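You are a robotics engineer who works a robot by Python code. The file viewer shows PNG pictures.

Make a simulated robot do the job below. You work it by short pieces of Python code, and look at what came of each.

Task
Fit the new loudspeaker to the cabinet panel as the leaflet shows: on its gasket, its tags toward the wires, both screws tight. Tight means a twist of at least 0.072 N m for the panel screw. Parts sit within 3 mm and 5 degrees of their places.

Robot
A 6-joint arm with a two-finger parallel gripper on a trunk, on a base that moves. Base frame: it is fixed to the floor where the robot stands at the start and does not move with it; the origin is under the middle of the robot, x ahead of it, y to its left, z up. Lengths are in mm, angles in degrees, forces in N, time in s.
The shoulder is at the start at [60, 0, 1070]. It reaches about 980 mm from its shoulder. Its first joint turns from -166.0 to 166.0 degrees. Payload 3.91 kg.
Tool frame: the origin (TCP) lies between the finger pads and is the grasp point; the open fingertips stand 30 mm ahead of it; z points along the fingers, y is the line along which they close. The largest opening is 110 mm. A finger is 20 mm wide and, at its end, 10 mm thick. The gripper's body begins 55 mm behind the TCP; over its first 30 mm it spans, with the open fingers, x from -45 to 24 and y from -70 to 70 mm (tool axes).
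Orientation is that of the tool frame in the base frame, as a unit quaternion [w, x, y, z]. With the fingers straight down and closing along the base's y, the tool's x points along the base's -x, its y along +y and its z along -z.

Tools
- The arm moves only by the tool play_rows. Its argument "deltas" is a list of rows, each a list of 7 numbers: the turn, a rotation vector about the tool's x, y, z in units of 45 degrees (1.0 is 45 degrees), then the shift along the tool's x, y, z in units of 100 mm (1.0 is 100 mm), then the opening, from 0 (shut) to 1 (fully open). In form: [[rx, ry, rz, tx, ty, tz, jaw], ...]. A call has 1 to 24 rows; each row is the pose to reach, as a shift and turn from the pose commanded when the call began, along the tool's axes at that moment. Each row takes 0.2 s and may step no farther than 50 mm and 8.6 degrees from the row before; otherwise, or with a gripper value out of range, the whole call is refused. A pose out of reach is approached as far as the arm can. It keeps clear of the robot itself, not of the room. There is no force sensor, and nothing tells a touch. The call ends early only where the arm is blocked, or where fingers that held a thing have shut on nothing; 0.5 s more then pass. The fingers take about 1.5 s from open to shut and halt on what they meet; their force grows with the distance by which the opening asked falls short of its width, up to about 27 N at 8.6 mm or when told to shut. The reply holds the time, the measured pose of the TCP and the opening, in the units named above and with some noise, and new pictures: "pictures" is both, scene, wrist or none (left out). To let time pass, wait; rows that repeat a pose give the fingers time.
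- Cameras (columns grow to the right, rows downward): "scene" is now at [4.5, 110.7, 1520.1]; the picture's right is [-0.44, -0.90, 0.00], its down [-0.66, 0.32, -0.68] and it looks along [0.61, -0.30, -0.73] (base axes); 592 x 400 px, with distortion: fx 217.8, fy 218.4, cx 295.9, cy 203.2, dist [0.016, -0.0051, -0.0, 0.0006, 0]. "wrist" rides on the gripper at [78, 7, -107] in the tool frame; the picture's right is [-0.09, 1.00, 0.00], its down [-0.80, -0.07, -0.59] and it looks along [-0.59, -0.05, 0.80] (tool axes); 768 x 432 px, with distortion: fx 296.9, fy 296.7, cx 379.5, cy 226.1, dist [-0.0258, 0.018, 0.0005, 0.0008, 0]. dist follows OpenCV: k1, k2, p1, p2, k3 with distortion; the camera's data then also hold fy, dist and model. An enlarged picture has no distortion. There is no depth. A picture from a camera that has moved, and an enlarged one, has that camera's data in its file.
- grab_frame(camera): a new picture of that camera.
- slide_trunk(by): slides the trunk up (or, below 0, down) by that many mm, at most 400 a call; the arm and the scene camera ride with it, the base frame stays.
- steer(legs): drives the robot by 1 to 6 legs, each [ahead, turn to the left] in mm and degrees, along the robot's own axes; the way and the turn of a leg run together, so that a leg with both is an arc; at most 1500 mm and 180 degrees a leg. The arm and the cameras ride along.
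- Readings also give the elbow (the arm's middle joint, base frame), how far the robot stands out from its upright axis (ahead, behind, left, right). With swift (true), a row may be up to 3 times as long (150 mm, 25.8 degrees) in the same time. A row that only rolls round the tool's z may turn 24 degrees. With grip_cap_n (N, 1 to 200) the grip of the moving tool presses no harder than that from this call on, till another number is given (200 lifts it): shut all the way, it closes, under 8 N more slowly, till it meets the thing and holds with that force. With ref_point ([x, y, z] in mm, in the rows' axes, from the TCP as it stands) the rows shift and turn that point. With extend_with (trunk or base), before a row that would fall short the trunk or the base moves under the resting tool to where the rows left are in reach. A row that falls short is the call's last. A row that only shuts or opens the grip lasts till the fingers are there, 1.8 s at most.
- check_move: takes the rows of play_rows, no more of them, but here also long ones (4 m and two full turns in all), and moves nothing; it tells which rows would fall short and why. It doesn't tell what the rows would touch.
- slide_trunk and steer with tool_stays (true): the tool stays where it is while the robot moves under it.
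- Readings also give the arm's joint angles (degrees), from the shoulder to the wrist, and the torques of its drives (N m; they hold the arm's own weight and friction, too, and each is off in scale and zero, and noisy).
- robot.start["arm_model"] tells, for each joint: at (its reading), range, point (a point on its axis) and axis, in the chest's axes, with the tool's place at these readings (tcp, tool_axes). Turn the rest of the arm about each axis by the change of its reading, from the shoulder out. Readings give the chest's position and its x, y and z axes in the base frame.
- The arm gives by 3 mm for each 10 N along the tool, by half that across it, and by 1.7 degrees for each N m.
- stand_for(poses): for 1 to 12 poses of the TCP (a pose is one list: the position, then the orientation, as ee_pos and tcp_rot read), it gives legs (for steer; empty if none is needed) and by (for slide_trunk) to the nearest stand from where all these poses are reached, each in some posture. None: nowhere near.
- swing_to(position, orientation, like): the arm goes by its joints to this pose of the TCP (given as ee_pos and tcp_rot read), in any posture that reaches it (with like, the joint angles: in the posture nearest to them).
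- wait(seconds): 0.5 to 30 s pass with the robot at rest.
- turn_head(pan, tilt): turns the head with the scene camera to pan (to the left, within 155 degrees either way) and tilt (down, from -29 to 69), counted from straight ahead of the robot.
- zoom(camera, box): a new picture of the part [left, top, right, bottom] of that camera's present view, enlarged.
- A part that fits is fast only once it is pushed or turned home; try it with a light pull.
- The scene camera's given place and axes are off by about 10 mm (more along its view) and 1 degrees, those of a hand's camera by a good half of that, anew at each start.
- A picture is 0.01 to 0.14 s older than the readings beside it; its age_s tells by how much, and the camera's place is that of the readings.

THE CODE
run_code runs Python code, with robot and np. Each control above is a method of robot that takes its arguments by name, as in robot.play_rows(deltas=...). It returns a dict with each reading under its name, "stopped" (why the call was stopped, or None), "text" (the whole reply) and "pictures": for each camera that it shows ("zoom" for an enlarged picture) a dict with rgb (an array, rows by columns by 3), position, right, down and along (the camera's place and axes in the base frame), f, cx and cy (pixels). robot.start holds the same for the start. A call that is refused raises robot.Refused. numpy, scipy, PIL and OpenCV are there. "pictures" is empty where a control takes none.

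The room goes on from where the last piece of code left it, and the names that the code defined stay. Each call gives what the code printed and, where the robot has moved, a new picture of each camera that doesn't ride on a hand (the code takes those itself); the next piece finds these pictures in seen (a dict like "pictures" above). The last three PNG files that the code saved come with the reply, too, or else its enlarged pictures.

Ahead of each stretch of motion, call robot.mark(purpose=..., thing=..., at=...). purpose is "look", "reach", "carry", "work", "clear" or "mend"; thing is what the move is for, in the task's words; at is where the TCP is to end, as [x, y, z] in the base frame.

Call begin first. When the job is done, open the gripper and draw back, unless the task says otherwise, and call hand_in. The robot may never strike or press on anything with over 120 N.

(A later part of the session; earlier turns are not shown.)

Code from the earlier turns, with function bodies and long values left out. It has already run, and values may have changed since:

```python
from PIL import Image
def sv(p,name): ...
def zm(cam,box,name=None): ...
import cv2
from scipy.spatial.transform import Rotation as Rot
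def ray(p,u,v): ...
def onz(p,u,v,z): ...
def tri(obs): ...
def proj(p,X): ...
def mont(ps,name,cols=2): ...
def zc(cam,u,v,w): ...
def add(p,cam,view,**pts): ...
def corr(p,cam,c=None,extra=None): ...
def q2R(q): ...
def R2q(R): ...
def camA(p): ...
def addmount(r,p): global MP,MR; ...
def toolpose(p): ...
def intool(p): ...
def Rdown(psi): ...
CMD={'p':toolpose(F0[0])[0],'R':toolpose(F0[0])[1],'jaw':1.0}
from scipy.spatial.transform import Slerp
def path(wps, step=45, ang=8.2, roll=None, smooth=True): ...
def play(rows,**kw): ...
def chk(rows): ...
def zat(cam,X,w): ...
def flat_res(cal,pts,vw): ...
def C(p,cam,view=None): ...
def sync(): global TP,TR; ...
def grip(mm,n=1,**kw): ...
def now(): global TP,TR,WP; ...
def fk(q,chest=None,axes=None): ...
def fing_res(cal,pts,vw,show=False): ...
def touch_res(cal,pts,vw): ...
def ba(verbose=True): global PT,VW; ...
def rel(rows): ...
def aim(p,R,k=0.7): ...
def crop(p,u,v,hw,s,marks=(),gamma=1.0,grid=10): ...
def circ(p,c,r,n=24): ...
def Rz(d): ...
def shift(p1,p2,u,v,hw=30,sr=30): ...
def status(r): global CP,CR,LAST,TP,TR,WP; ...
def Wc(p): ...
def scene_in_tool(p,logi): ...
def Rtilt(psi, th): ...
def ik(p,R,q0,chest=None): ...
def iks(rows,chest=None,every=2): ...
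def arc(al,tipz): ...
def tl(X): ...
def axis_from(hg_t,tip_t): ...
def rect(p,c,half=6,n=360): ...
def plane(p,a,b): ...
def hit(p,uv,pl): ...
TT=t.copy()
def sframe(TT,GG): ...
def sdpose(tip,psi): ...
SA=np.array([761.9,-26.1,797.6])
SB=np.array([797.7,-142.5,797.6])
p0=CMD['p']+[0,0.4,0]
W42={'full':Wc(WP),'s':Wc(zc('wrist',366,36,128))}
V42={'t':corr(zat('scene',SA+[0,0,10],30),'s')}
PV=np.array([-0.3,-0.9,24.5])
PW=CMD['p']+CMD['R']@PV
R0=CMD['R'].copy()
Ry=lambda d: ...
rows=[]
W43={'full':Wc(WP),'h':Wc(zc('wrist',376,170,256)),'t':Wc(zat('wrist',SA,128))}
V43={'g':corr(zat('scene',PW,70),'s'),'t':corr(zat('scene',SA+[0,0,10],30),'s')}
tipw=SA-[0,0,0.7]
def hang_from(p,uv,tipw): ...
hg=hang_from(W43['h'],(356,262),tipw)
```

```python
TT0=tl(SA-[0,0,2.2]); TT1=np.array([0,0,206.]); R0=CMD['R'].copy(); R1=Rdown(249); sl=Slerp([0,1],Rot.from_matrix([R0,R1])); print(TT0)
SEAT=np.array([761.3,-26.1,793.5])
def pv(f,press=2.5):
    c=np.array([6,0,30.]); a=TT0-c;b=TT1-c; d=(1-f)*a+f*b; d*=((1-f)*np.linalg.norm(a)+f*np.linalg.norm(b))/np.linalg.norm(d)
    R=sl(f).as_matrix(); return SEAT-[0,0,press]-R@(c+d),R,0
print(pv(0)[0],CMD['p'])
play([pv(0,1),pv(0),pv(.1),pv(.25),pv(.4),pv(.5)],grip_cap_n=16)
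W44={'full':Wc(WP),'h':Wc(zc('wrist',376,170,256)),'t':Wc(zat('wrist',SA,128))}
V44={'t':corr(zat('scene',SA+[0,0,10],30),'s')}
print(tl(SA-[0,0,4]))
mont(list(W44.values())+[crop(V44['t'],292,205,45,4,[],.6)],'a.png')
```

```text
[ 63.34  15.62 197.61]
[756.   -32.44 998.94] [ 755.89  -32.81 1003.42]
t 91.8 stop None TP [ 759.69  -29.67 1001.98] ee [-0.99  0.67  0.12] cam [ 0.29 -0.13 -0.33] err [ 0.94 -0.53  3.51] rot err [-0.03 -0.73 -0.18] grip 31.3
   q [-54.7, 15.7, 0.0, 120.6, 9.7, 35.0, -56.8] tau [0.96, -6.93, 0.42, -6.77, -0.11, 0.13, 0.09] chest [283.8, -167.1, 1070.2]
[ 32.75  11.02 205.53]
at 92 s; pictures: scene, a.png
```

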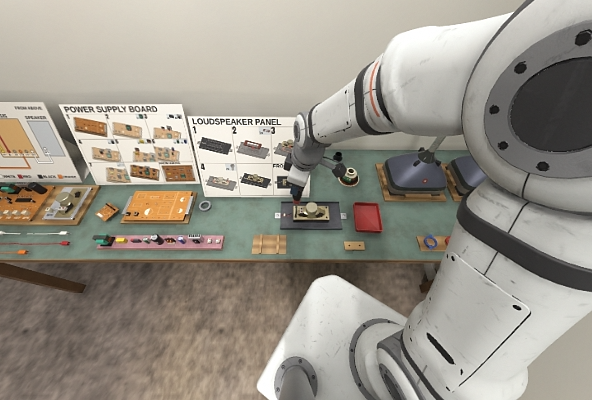

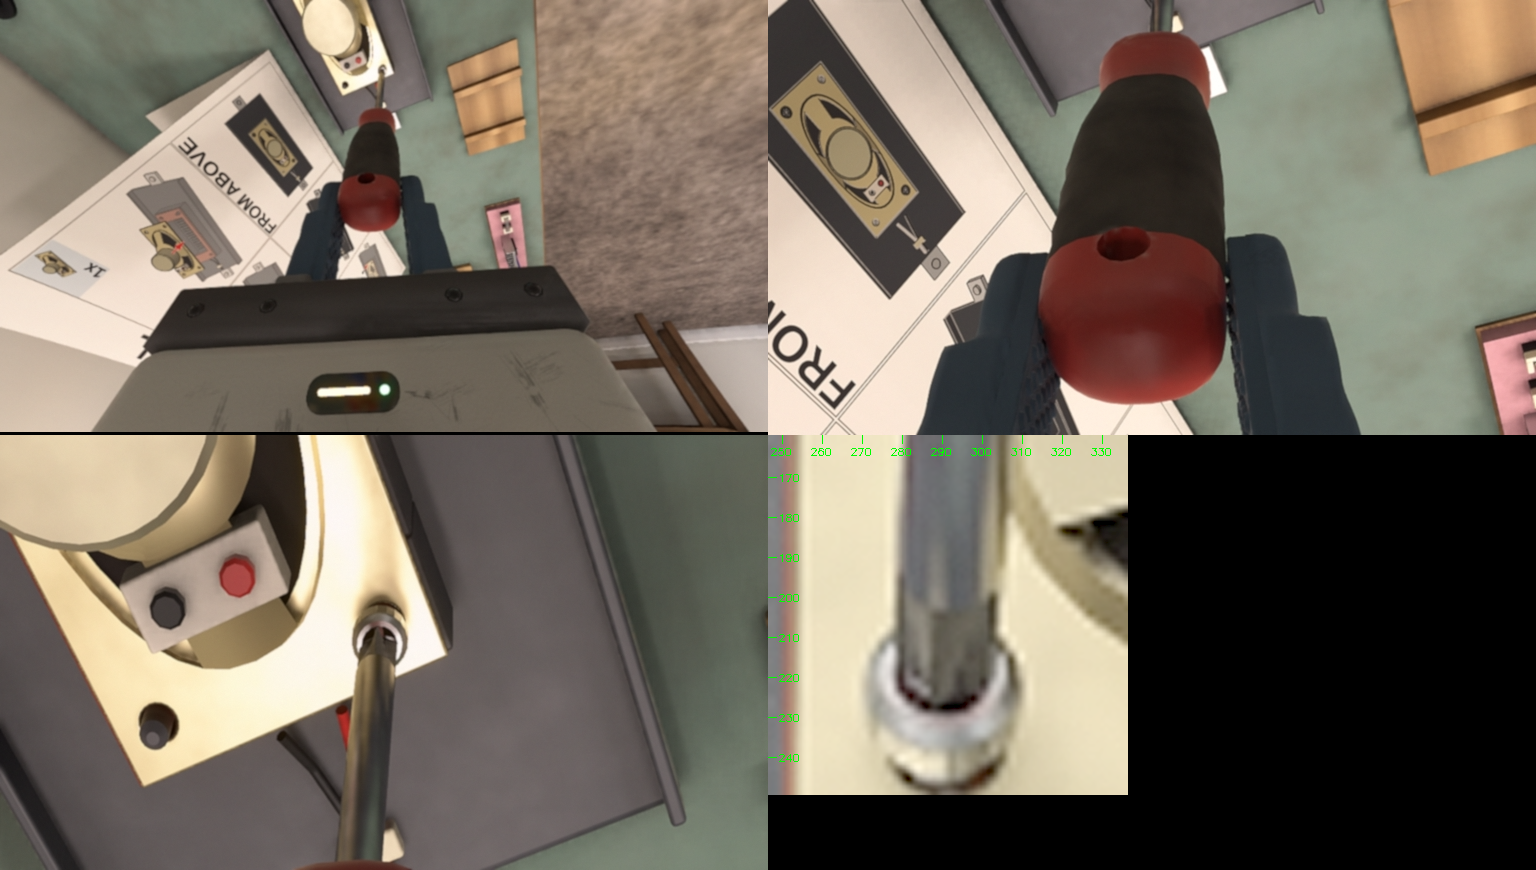

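```python
tipw=SA-[0,0,3.7]
hg=hang_from(W44['h'],(355.5,243),tipw); print(tl(tipw),tl(hg),axis_from(tl(hg),tl(tipw)))
W44['z']=Wc(zc('wrist',372,200,128))
im=(255*(W44['z']['rgb']/255.)**.55).astype(np.uint8); Image.fromarray(im).save('a.png')
```

```text
[ 32.7   11.   205.24] [18.93 -1.04 13.51] (np.float64(8.663858683071783), array([ 3.8 , -1.04, 15.81]), np.float64(192.5999999999999))
at 92 s; pictures: a.png
```

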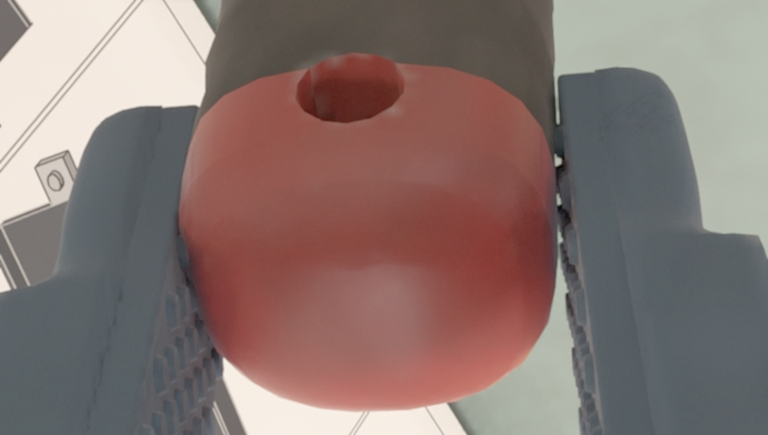

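```python
TT1=np.array([-0.4,-1.6,207.]); 
def pv2(f,press=2.0): return pv(f,press)
last=pv2(1.)
play([pv2(.6),pv2(.75),pv2(.9),last],grip_cap_n=11)
print(tl(SA-[0,0,4]))
play([(np.array([761.4,-26.2,999.3]),R1,0)]*2,grip_cap_n=200)
W45={'h':Wc(zc('wrist',376,170,256)),'t':Wc(zc('wrist',378,104,128))}
V45={'t':corr(zat('scene',SA+[0,0,10],30),'s')}
print(tl(SA-[0,0,4]))
mont(list(W45.values())+[crop(V45['t'],292,205,45,4,[],.6)],'a.png')
```

```text
t 93.1 stop None TP [ 760.09  -25.72 1000.88] ee [-0.69  1.12 -0.98] cam [ 0.12 -0.6   1.07] err [0.42 0.18 2.38] rot err [-0.25 -0.49 -0.  ] grip 31.7
   q [-57.8, 19.3, 0.0, 114.6, -0.6, 45.8, -46.0] tau [0.68, -8.68, 0.43, -7.76, -0.1, 0.15, 0.21] chest [284.0, -167.0, 1070.2]
[ -0.49   0.16 207.29]
t 93.6 stop None TP [ 761.9   -26.51 1001.27] ee [-1.    0.31 -0.57] cam [ 0.19 -0.43  0.4 ] err [ 0.5  -0.31  1.97] rot err [-0.23  0.05  0.03] grip 31.3
   q [-57.6, 19.6, 0.0, 114.0, -0.3, 46.5, -46.4] tau [1.42, -8.82, 0.4, -7.61, -0.22, -0.24, 0.24] chest [284.2, -167.0, 1070.3]
[ -1.23   0.26 207.67]
at 94 s; pictures: scene, a.png
```

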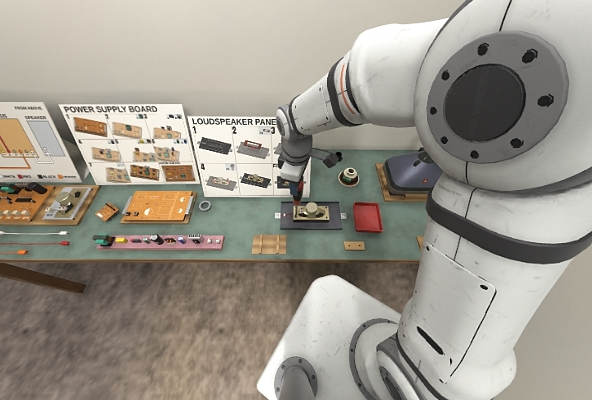

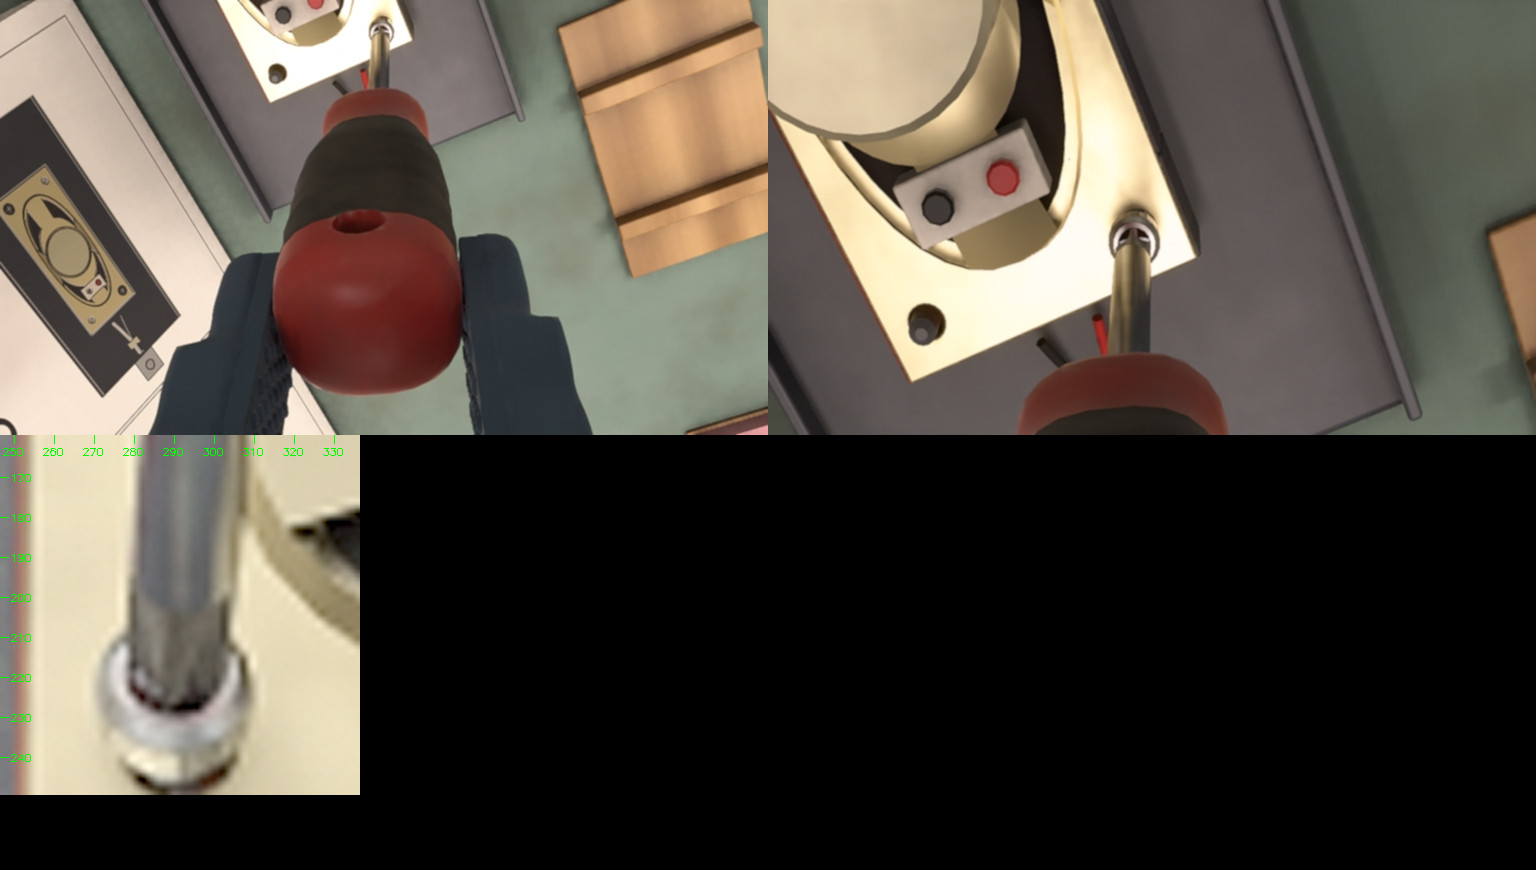

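```python
hg=hang_from(W45['h'],(358,221),tipw); print(axis_from(tl(hg),tl(tipw)))
def rollseq(total,step=23.5):
    n=int(np.ceil(abs(total)/step+0.9)); w=np.array([.55]+[1]*(n-2)+[.55]) if n>2 else np.ones(n)
    return np.cumsum(w)/w.sum()*total
def stroke(deg,dz=0,step=23.5,**kw):
    p0=CMD['p'].copy();R0=CMD['R'].copy()
    return play([(p0+[0,0,-dz*d/deg],R0@Rz(d),0) for d in rollseq(deg,step)],**kw)
def look(S,name='a.png',prev=None):
    D={'h':Wc(zc('wrist',376,170,256)),'t':Wc(zc('wrist',378,104,128)),'s':corr(zm('scene',BOX[id(S)]),'s')}
    u,v=proj(D['s'],S).round().astype(int); D['uv']=(u,v)
    ims=[crop(D['t'],366,235,50,5,[],.8),crop(D['s'],u,v-10,50,5,[],.7),crop(D['h'],370,250,250,1,[],.7,50)]
    D['ims']=ims; mont((prev['ims'] if prev else [])+ims,name,3); return D
def boxof(S):
    u,v=proj(corr(robot.grab_frame(camera='scene')['pictures']['scene'],'s'),S).round().astype(int); return [int(u-15),int(v-11),int(u+15),int(v+9)]
BOX={id(SA):boxof(SA),id(SB):boxof(SB)}
L0=look(SA)
try: stroke(204,0.45)
except robot.Refused as e:
    print(e); stroke(204,0)
L1=look(SA,prev=L0)
```

```text
(np.float64(-2.2298559005353233), array([ 6.24, -0.4 , 15.52]), np.float64(192.59999999999988))
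t 96.0 stop None TP [ 762.23  -26.79 1000.51] ee [-0.93  0.99 -0.31] cam [-0.21 -0.53 -0.04] err [ 0.83 -0.59  1.66] rot err [ 0.13  0.02 -0.2 ] grip 31.2
   q [-57.3, 19.6, 0.0, 114.1, 0.2, 46.2, 157.2] tau [1.85, -9.98, 0.31, -7.52, -0.36, -0.1, 0.17] chest [284.1, -166.9, 1070.2]
at 96 s; pictures: scene, a.png
```

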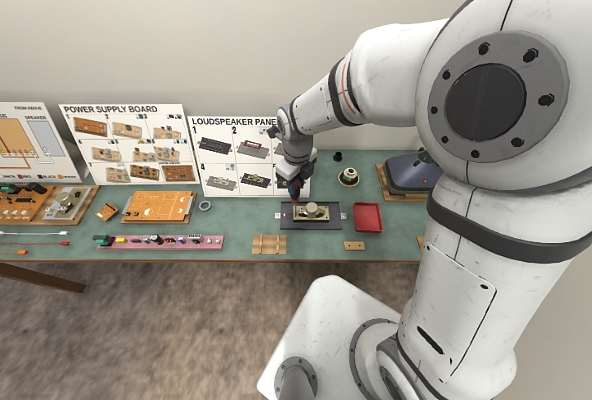

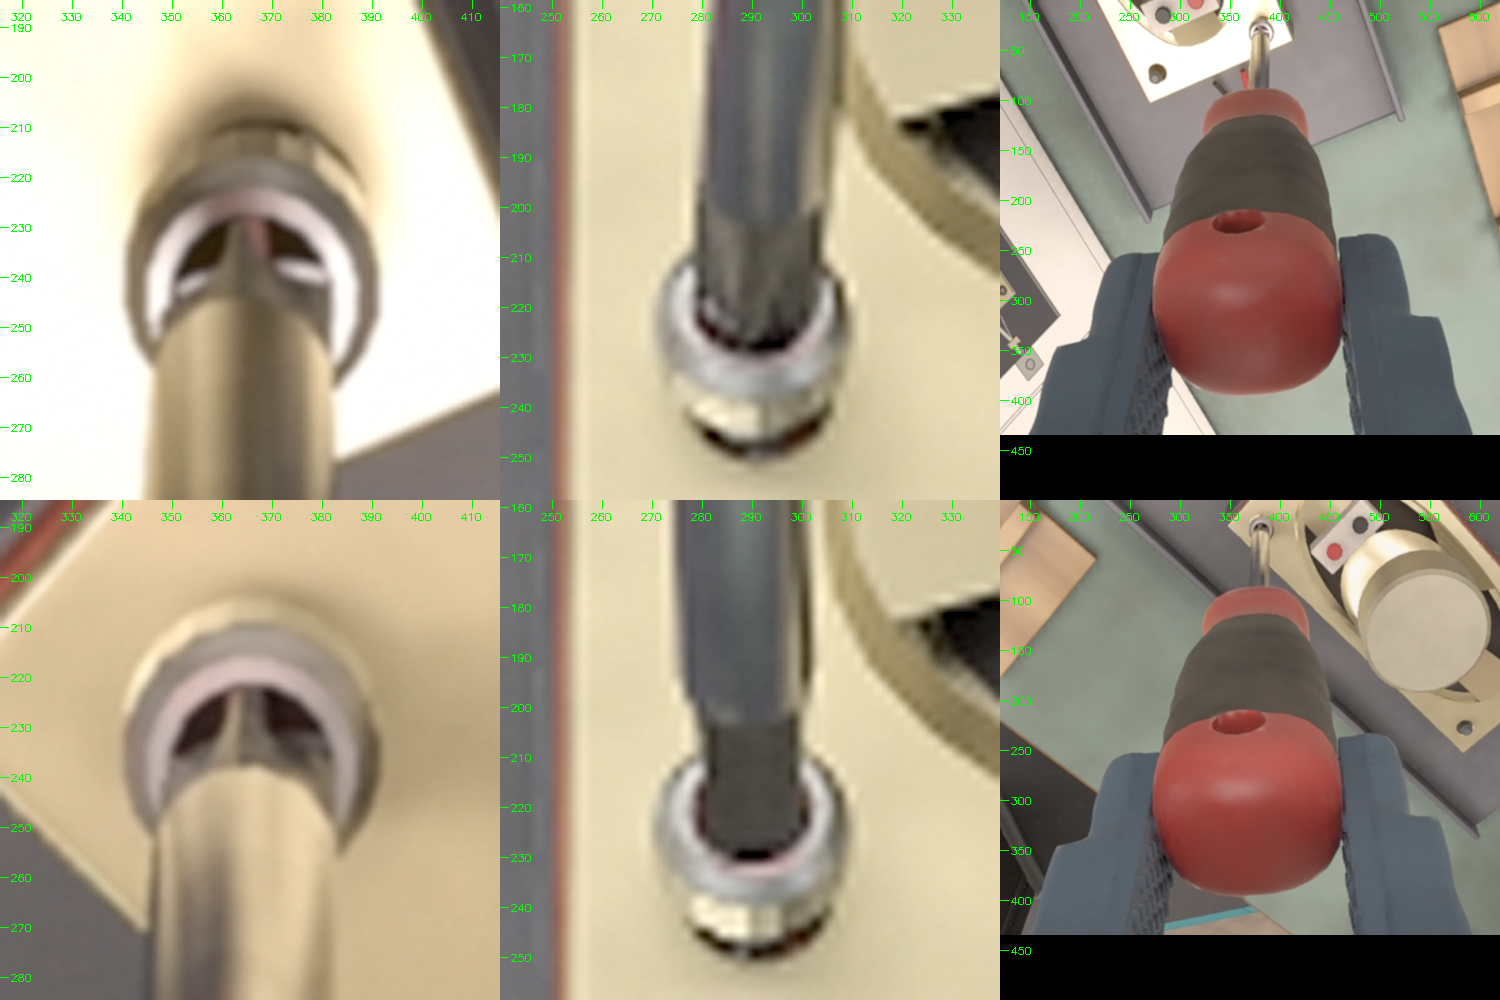

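```python
def back(deg=270,lift=8.5):
    p0=CMD['p'].copy();R0=CMD['R'].copy()
    return [(p0+[0,0,lift*.6],R0,0),(p0+[0,0,lift],R0,0)]+[(p0+[0,0,lift],R0@Rz(d),0) for d in rollseq(-deg,23.8)]
PA=CMD['p'].copy(); turnsA=204
play(back())
L2=look(SA,prev=L1)
```

```text
t 99.5 stop None TP [ 761.69  -26.49 1007.57] ee [-0.39  0.39  0.43] cam [-0.33 -0.49 -0.08] err [ 0.29 -0.29  0.22] rot err [-0.07  0.26 -0.07] grip 31.2
   q [-57.5, 19.0, 0.0, 113.7, 0.0, 47.5, -112.6] tau [1.55, -11.46, 0.5, -9.22, -0.06, -0.11, 0.24] chest [284.5, -166.7, 1069.9]
at 99 s; pictures: scene, a.png
```

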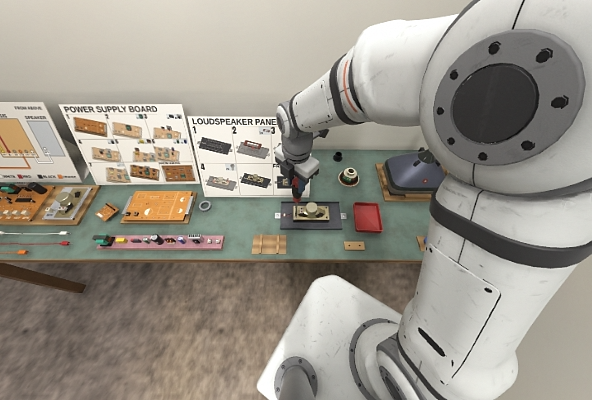

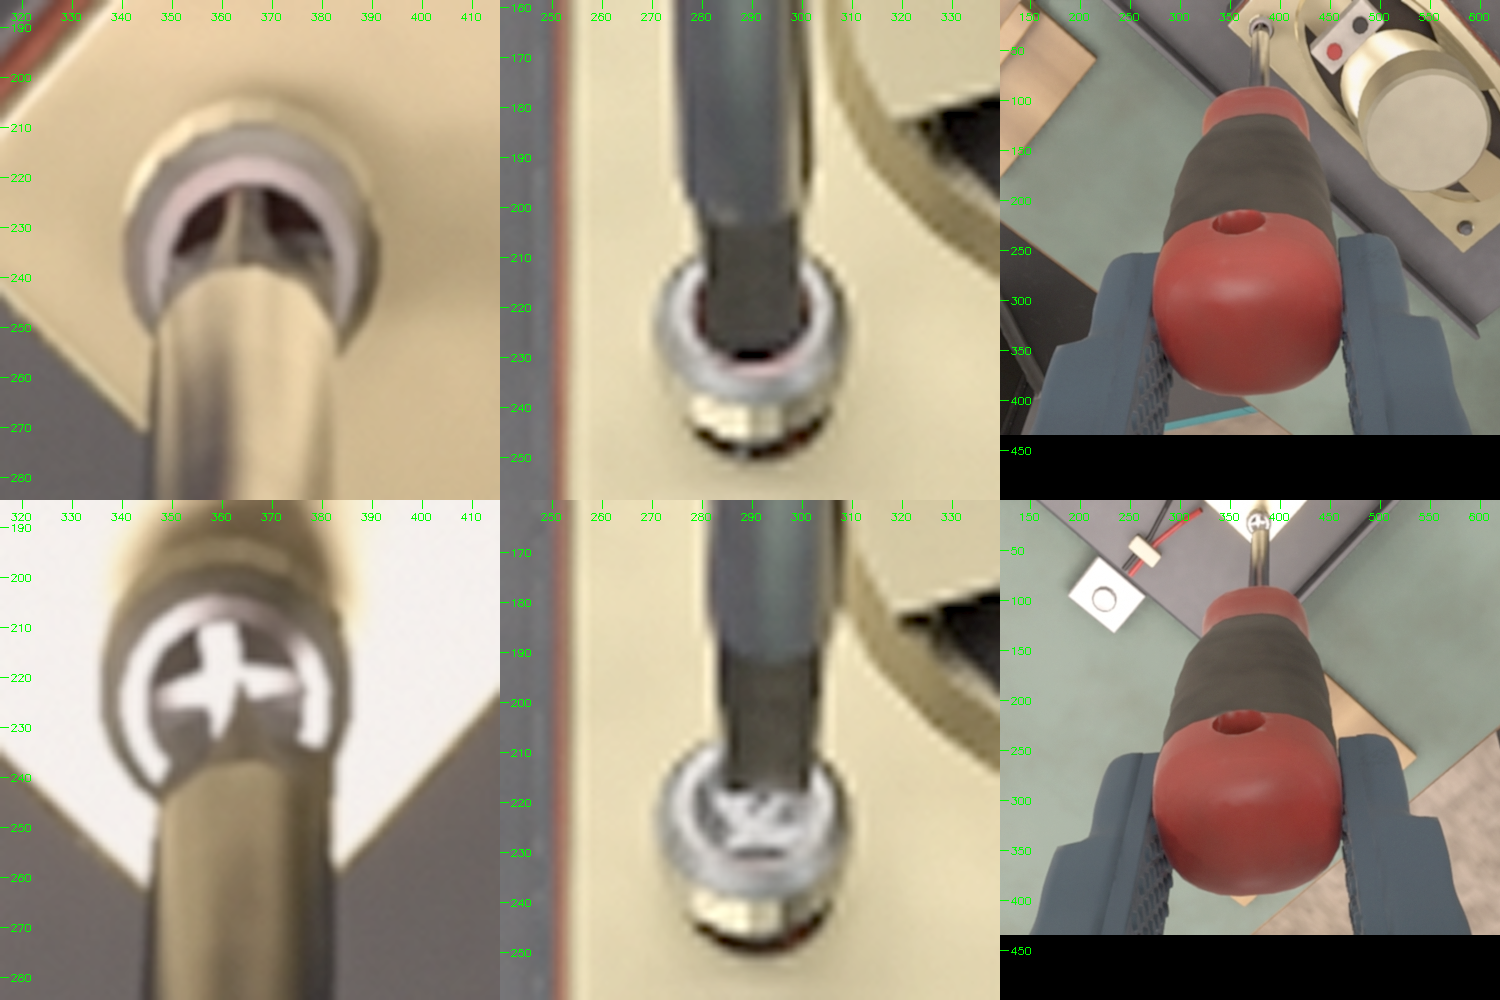

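```python
def drive(deg=270,drop=8.7,step=23.5):
    p0=CMD['p'].copy();R0=CMD['R'].copy(); p1=p0-[0,0,drop]
    return [(p0-[0,0,drop*f],R0,0) for f in(.45,.8,1)]+[(p1-[0,0,.8*d/360],R0@Rz(d),0) for d in rollseq(deg,step)]
play(drive()); turnsA+=270
L3=look(SA,prev=L1)
```

```text
t 103.0 stop None TP [ 761.39  -26.71 1000.01] ee [-0.79 -0.49  0.79] cam [-0.35  0.41  0.02] err [-0.01 -0.51  1.96] rot err [ 0.15 -0.1  -0.12] grip 31.2
   q [-57.4, 19.6, 0.0, 114.3, 0.1, 46.0, 157.3] tau [1.74, -8.43, 0.37, -7.69, 0.01, -0.02, 0.24] chest [284.2, -166.5, 1069.5]
at 103 s; pictures: scene, a.png
```

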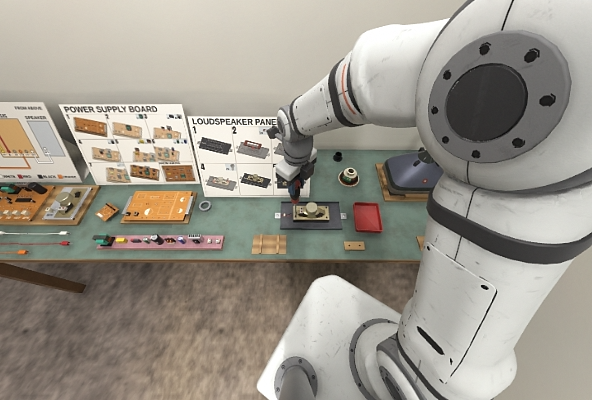

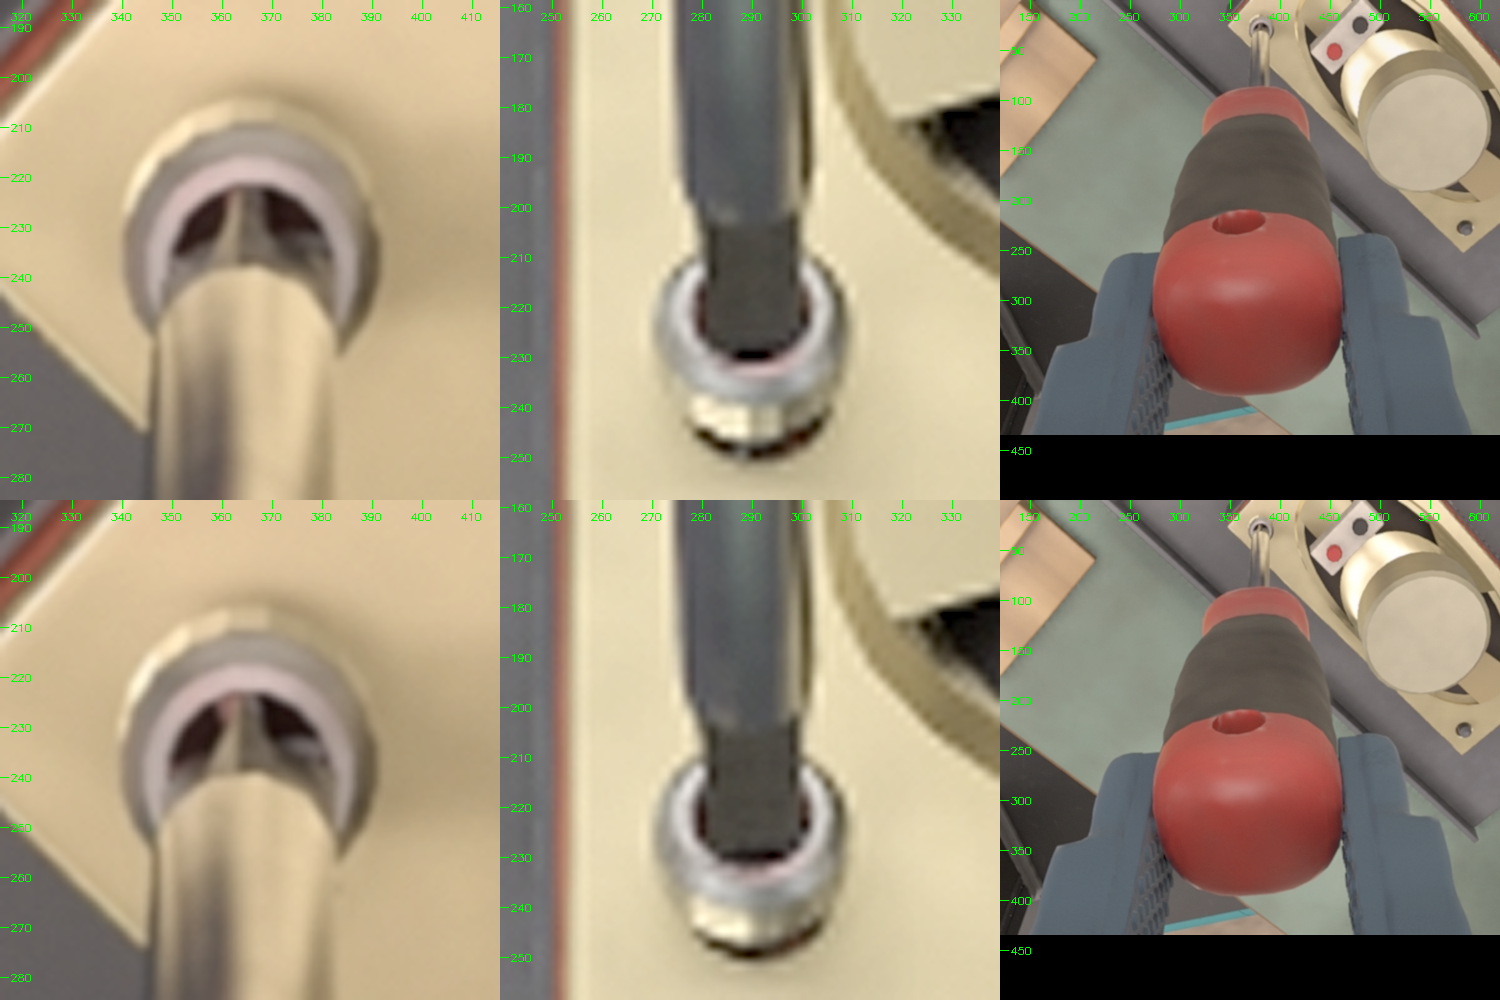

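```python
def ecc(p1,p2,box,mask=None):
    l,t,r_,b=box; g=lambda p:cv2.cvtColor(p['rgb'],cv2.COLOR_RGB2GRAY).astype('f')
    Wm=np.array([[1,0,l],[0,1,t]],'f')
    cc,Wm=cv2.findTransformECC(g(p1)[t:b,l:r_],g(p2),Wm,cv2.MOTION_TRANSLATION,(3,100,1e-6),None,3); return np.array([Wm[0,2]-l,Wm[1,2]-t])
def sunk(D0,D1,ref):
    u,v=D0['uv']; a=ecc(D0['s'],D1['s'],(u-22,v-14,u+22,v+18)); b=ecc(D0['s'],D1['s'],ref); return (a-b)[1]/2.13
refA=(345,90,420,200)
print(sunk(L1,L3,refA))
HA_=[L1,L3]
for k in range(2):
    play(back()); play(drive(drop=8.5)); turnsA+=270
    HA_.append(look(SA,prev=HA_[-1])); print(turnsA,sunk(HA_[-2],HA_[-1],refA))
```

```text
0.5286239122560886
t 106.7 stop None TP [ 760.92  -26.06 1006.33] ee [-0.62  1.26  0.87] cam [-0.41 -1.22 -0.54] err [-0.48  0.14 -0.22] rot err [ 0.03  0.13 -0.05] grip 31.2
   q [-57.5, 19.0, 0.0, 113.9, 0.1, 47.2, -112.7] tau [1.37, -11.13, 0.39, -9.25, -0.08, -0.12, 0.2] chest [284.5, -166.5, 1069.5]
t 110.3 stop None TP [762.43 -26.78 999.09] ee [-0.43  0.08 -0.19] cam [-0.24 -0.64  0.28] err [ 1.03 -0.58  1.64] rot err [-0.02 -0.12  0.23] grip 31.2
   q [-57.5, 19.7, 0.0, 114.2, -0.1, 46.0, 157.2] tau [1.01, -9.23, 0.39, -6.75, -0.19, -0.22, 0.14] chest [284.3, -166.6, 1069.6]
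744 0.5885271958901849
t 113.6 stop None TP [ 762.08  -25.53 1005.7 ] ee [-0.58  0.23  0.2 ] cam [-0.52  0.39  0.23] err [ 0.68  0.67 -0.25] rot err [-0.1   0.2  -0.03] grip 31.2
   q [-57.5, 19.2, 0.0, 113.7, -0.1, 47.3, -112.6] tau [1.48, -11.26, 0.87, -9.6, -0.05, -0.05, 0.16] chest [284.7, -166.4, 1069.5]
t 117.3 stop None TP [761.39 -25.79 998.37] ee [-0.39  0.79  0.63] cam [-0.71 -0.99 -0.93] err [-0.01  0.41  1.52] rot err [-0.01 -0.31  0.05] grip 31.2
   q [-57.6, 19.6, 0.0, 114.4, -0.1, 45.7, 157.4] tau [1.58, -10.0, 0.38, -7.52, -0.17, -0.05, 0.21] chest [284.3, -166.6, 1069.5]
1014 0.5733364624596538
at 117 s; pictures: scene, a.png
```

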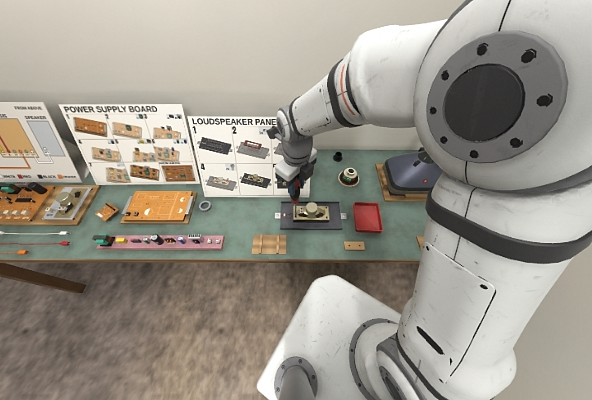

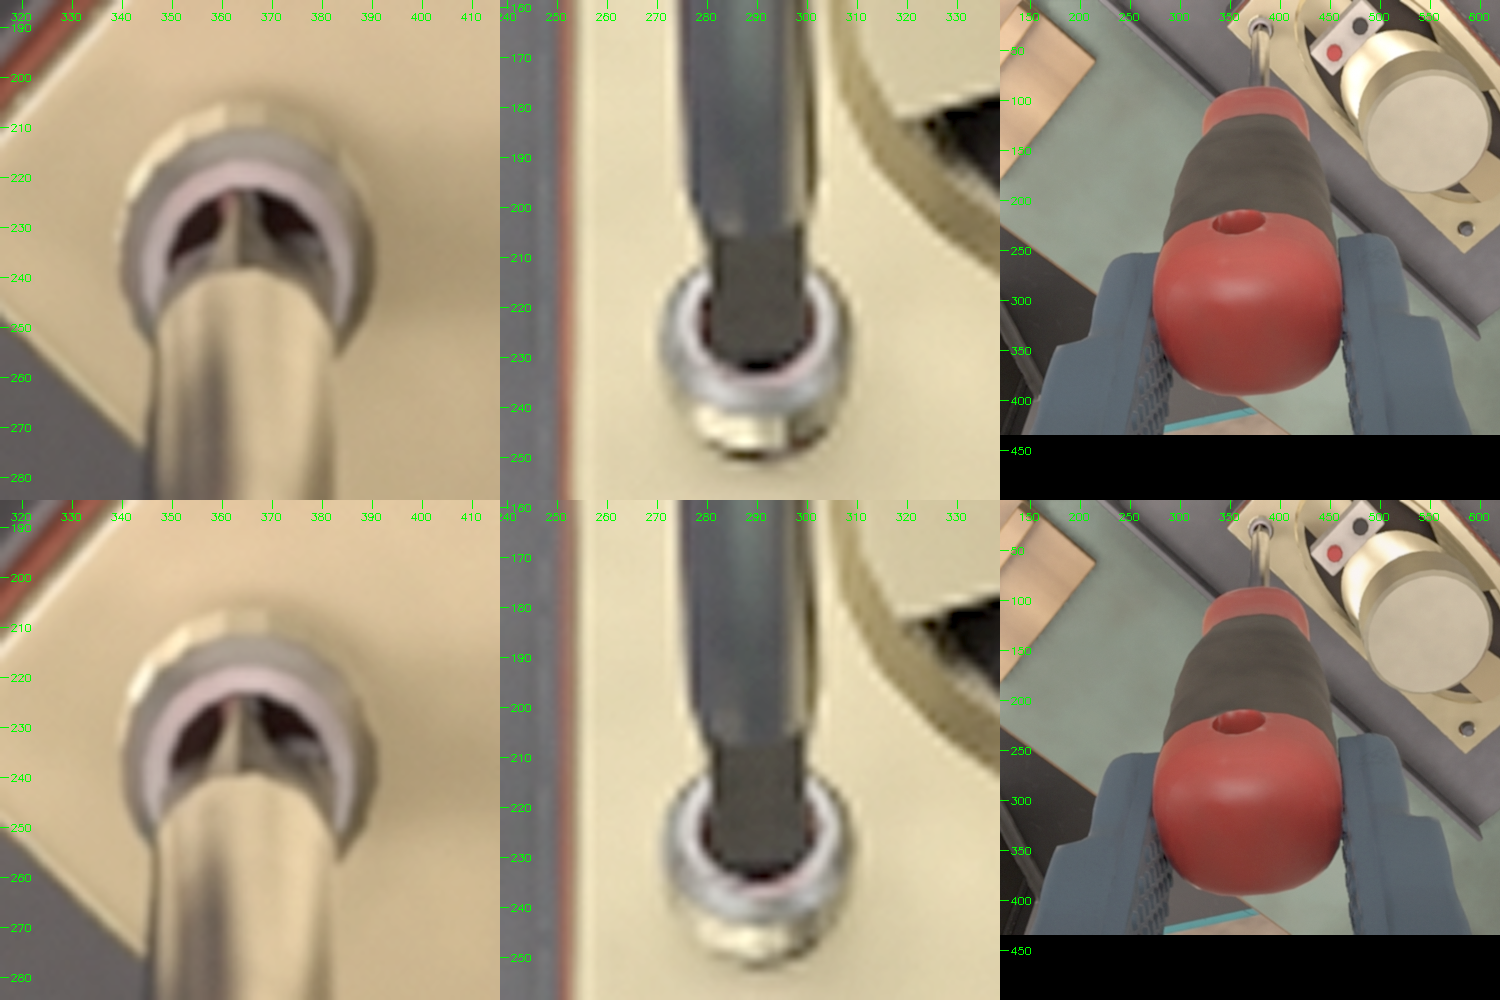

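```python
play(back()); play(drive(drop=8.6)); turnsA+=270
HA_.append(look(SA,prev=HA_[-1],name='b.png')); d=sunk(HA_[-2],HA_[-1],refA); print(turnsA,d)
def hroll(D): return ecc(L1['h'],D['h'],(320,200,400,250))
print(hroll(HA_[-1]))
if d>.5 and LAST['joint torques'][6]<.3:
    play(back()); play(drive(135,drop=8.6)); turnsA+=135
    L4=look(SA,prev=HA_[-1]); print(hroll(L4))
```

```text
t 120.8 stop None TP [ 761.72  -26.01 1004.97] ee [-1.52 -0.29  0.63] cam [ 0.47  0.32 -0.19] err [ 0.32  0.19 -0.38] rot err [ 0.06 -0.03 -0.16] grip 31.2
   q [-57.5, 19.1, 0.0, 114.0, 0.0, 46.8, -112.5] tau [1.49, -10.57, 0.37, -9.09, -0.09, -0.06, 0.12] chest [284.7, -166.4, 1069.5]
t 124.4 stop None TP [761.4  -26.47 998.16] ee [-0.5   0.07  0.44] cam [-0.5  -0.65 -0.33] err [ 0.   -0.27  2.01] rot err [-0.04 -0.29  0.02] grip 31.2
   q [-57.6, 19.6, 0.0, 114.5, -0.2, 45.6, 157.5] tau [1.82, -9.16, 0.52, -8.32, 0.09, 0.2, 0.18] chest [284.5, -166.5, 1069.5]
1284 0.5914643336909478
[0.09 0.09]
t 127.9 stop None TP [ 761.34  -25.72 1003.97] ee [-1.04 -0.08 -0.57] cam [-0.41  0.15  0.71] err [-0.06  0.48 -0.68] rot err [ 0.04 -0.06 -0.04] grip 31.2
   q [-57.5, 19.2, 0.0, 114.0, 0.1, 46.7, -112.7] tau [0.92, -11.15, 0.56, -9.32, -0.1, 0.03, 0.2] chest [284.6, -166.5, 1069.5]
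t 130.4 stop None TP [761.29 -26.57 997.81] ee [-1.49  1.07  0.29] cam [ 0.72 -1.09 -0.22] err [-0.11 -0.37  2.06] rot err [ 0.22 -0.23 -0.08] grip 31.2
   q [-57.4, 19.6, 0.0, 114.6, 0.2, 45.5, 22.1] tau [2.11, -9.11, 0.46, -6.6, -0.16, -0.02, 0.15] chest [284.3, -166.5, 1069.6]
[ 0.71 -0.23]
at 130 s; pictures: scene, b.png, a.png
```

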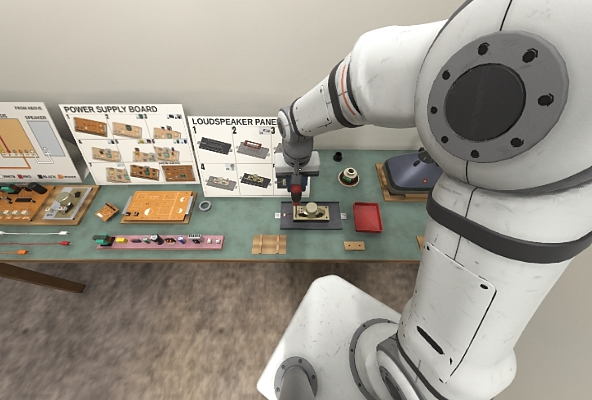

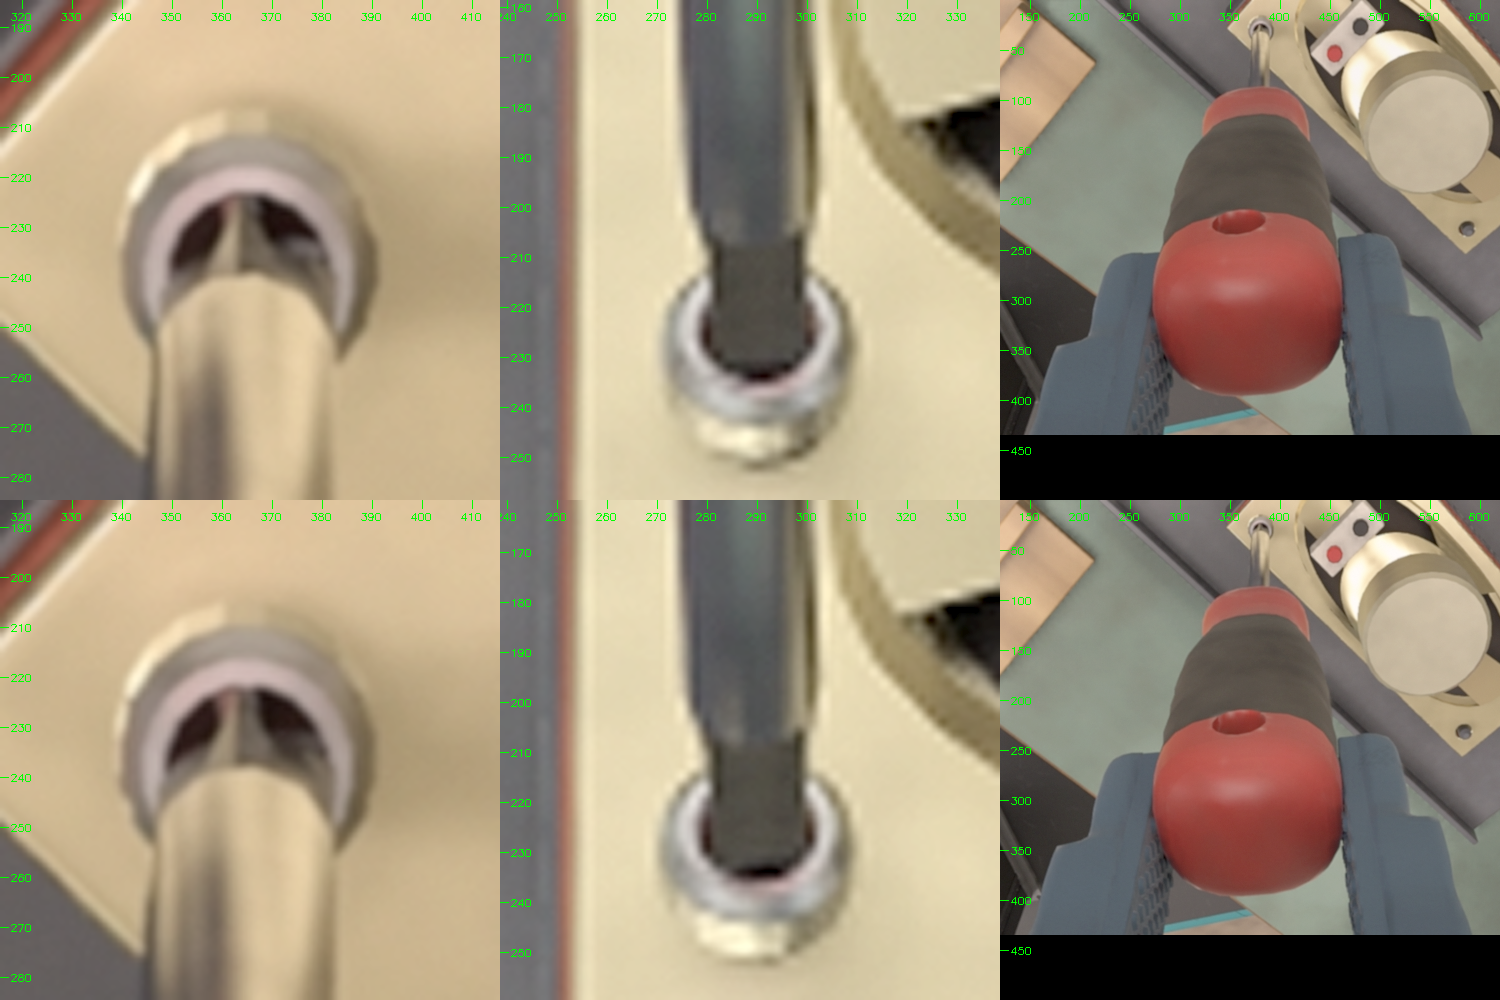

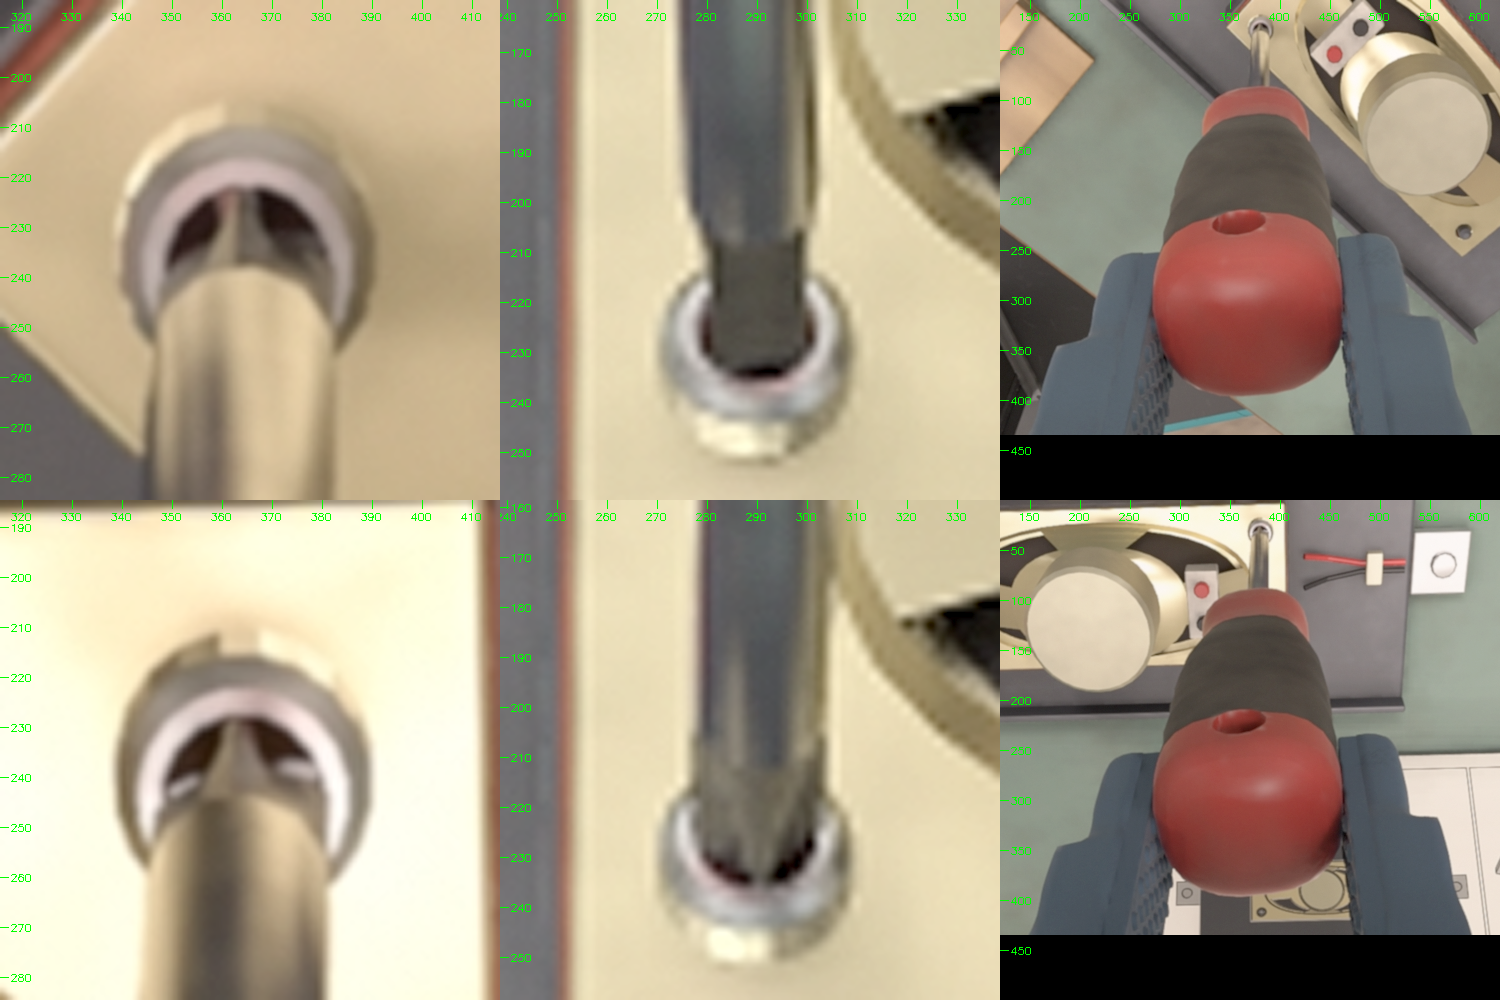

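```python
import io,contextlib
def feel(S,n,deg=22.5,lim=.33):
    out=[];done=0
    for k in range(n):
        with contextlib.redirect_stdout(io.StringIO()):
            play([(CMD['p']-[0,0,.8*deg/360],CMD['R']@Rz(deg),0)]); D=look(S,name='c.png')
        done+=deg; h=hroll(D); out.append(D); ez=TP[2]-CMD['p'][2]; er=np.degrees(Rot.from_matrix(TR@CMD['R'].T).as_rotvec())
        print(done,'q7',LAST['joint angles'][6],'tau',LAST['joint torques'],'ez %.2f'%ez,'rot',er,'hole',h,'grip',LAST['grip_width'])
        if LAST['joint torques'][6]>lim or abs(h).max()>3 or ez>3.2: print('seat?'); break
    mont([cv2.resize(D['ims'][i],(250,250),interpolation=cv2.INTER_AREA) for i in(0,1) for D in out],'a.png',len(out))
    return done
turnsA+=feel(SA,6); print(turnsA)
```

```text
22.5 q7 44.2 tau [1.47, -9.2, 0.64, -6.76, -0.01, 0.14, 0.13] ez 2.24 rot [ 0.32 -0.09  0.14] hole [ 0.38 -0.37] grip 31.2
45.0 q7 66.7 tau [2.27, -8.99, 0.53, -6.71, -0.15, 0.02, 0.08] ez 2.06 rot [ 0.28 -0.19  0.24] hole [ 0.31 -0.31] grip 31.2
67.5 q7 89.3 tau [1.78, -9.18, 0.63, -6.47, -0.01, 0.33, 0.08] ez 1.87 rot [ 0.29 -0.06 -0.04] hole [0.07 0.05] grip 31.2
90.0 q7 112.4 tau [2.11, -8.39, 0.65, -7.61, -0.07, 0.08, 0.13] ez 2.37 rot [ 0.14 -0.43 -0.06] hole [0.11 0.21] grip 31.2
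112.5 q7 134.3 tau [1.08, -8.74, 0.4, -6.69, -0.06, 0.1, 0.15] ez 1.80 rot [ 0.24 -0.13  0.22] hole [ 0.12 -0.05] grip 31.2
135.0 q7 157.1 tau [1.73, -9.23, 0.77, -6.52, -0.06, -0.03, 0.23] ez 2.15 rot [ 0.15 -0.16  0.04] hole [0.07 0.15] grip 31.2
1554.0
at 135 s; pictures: scene, c.png, a.png
```

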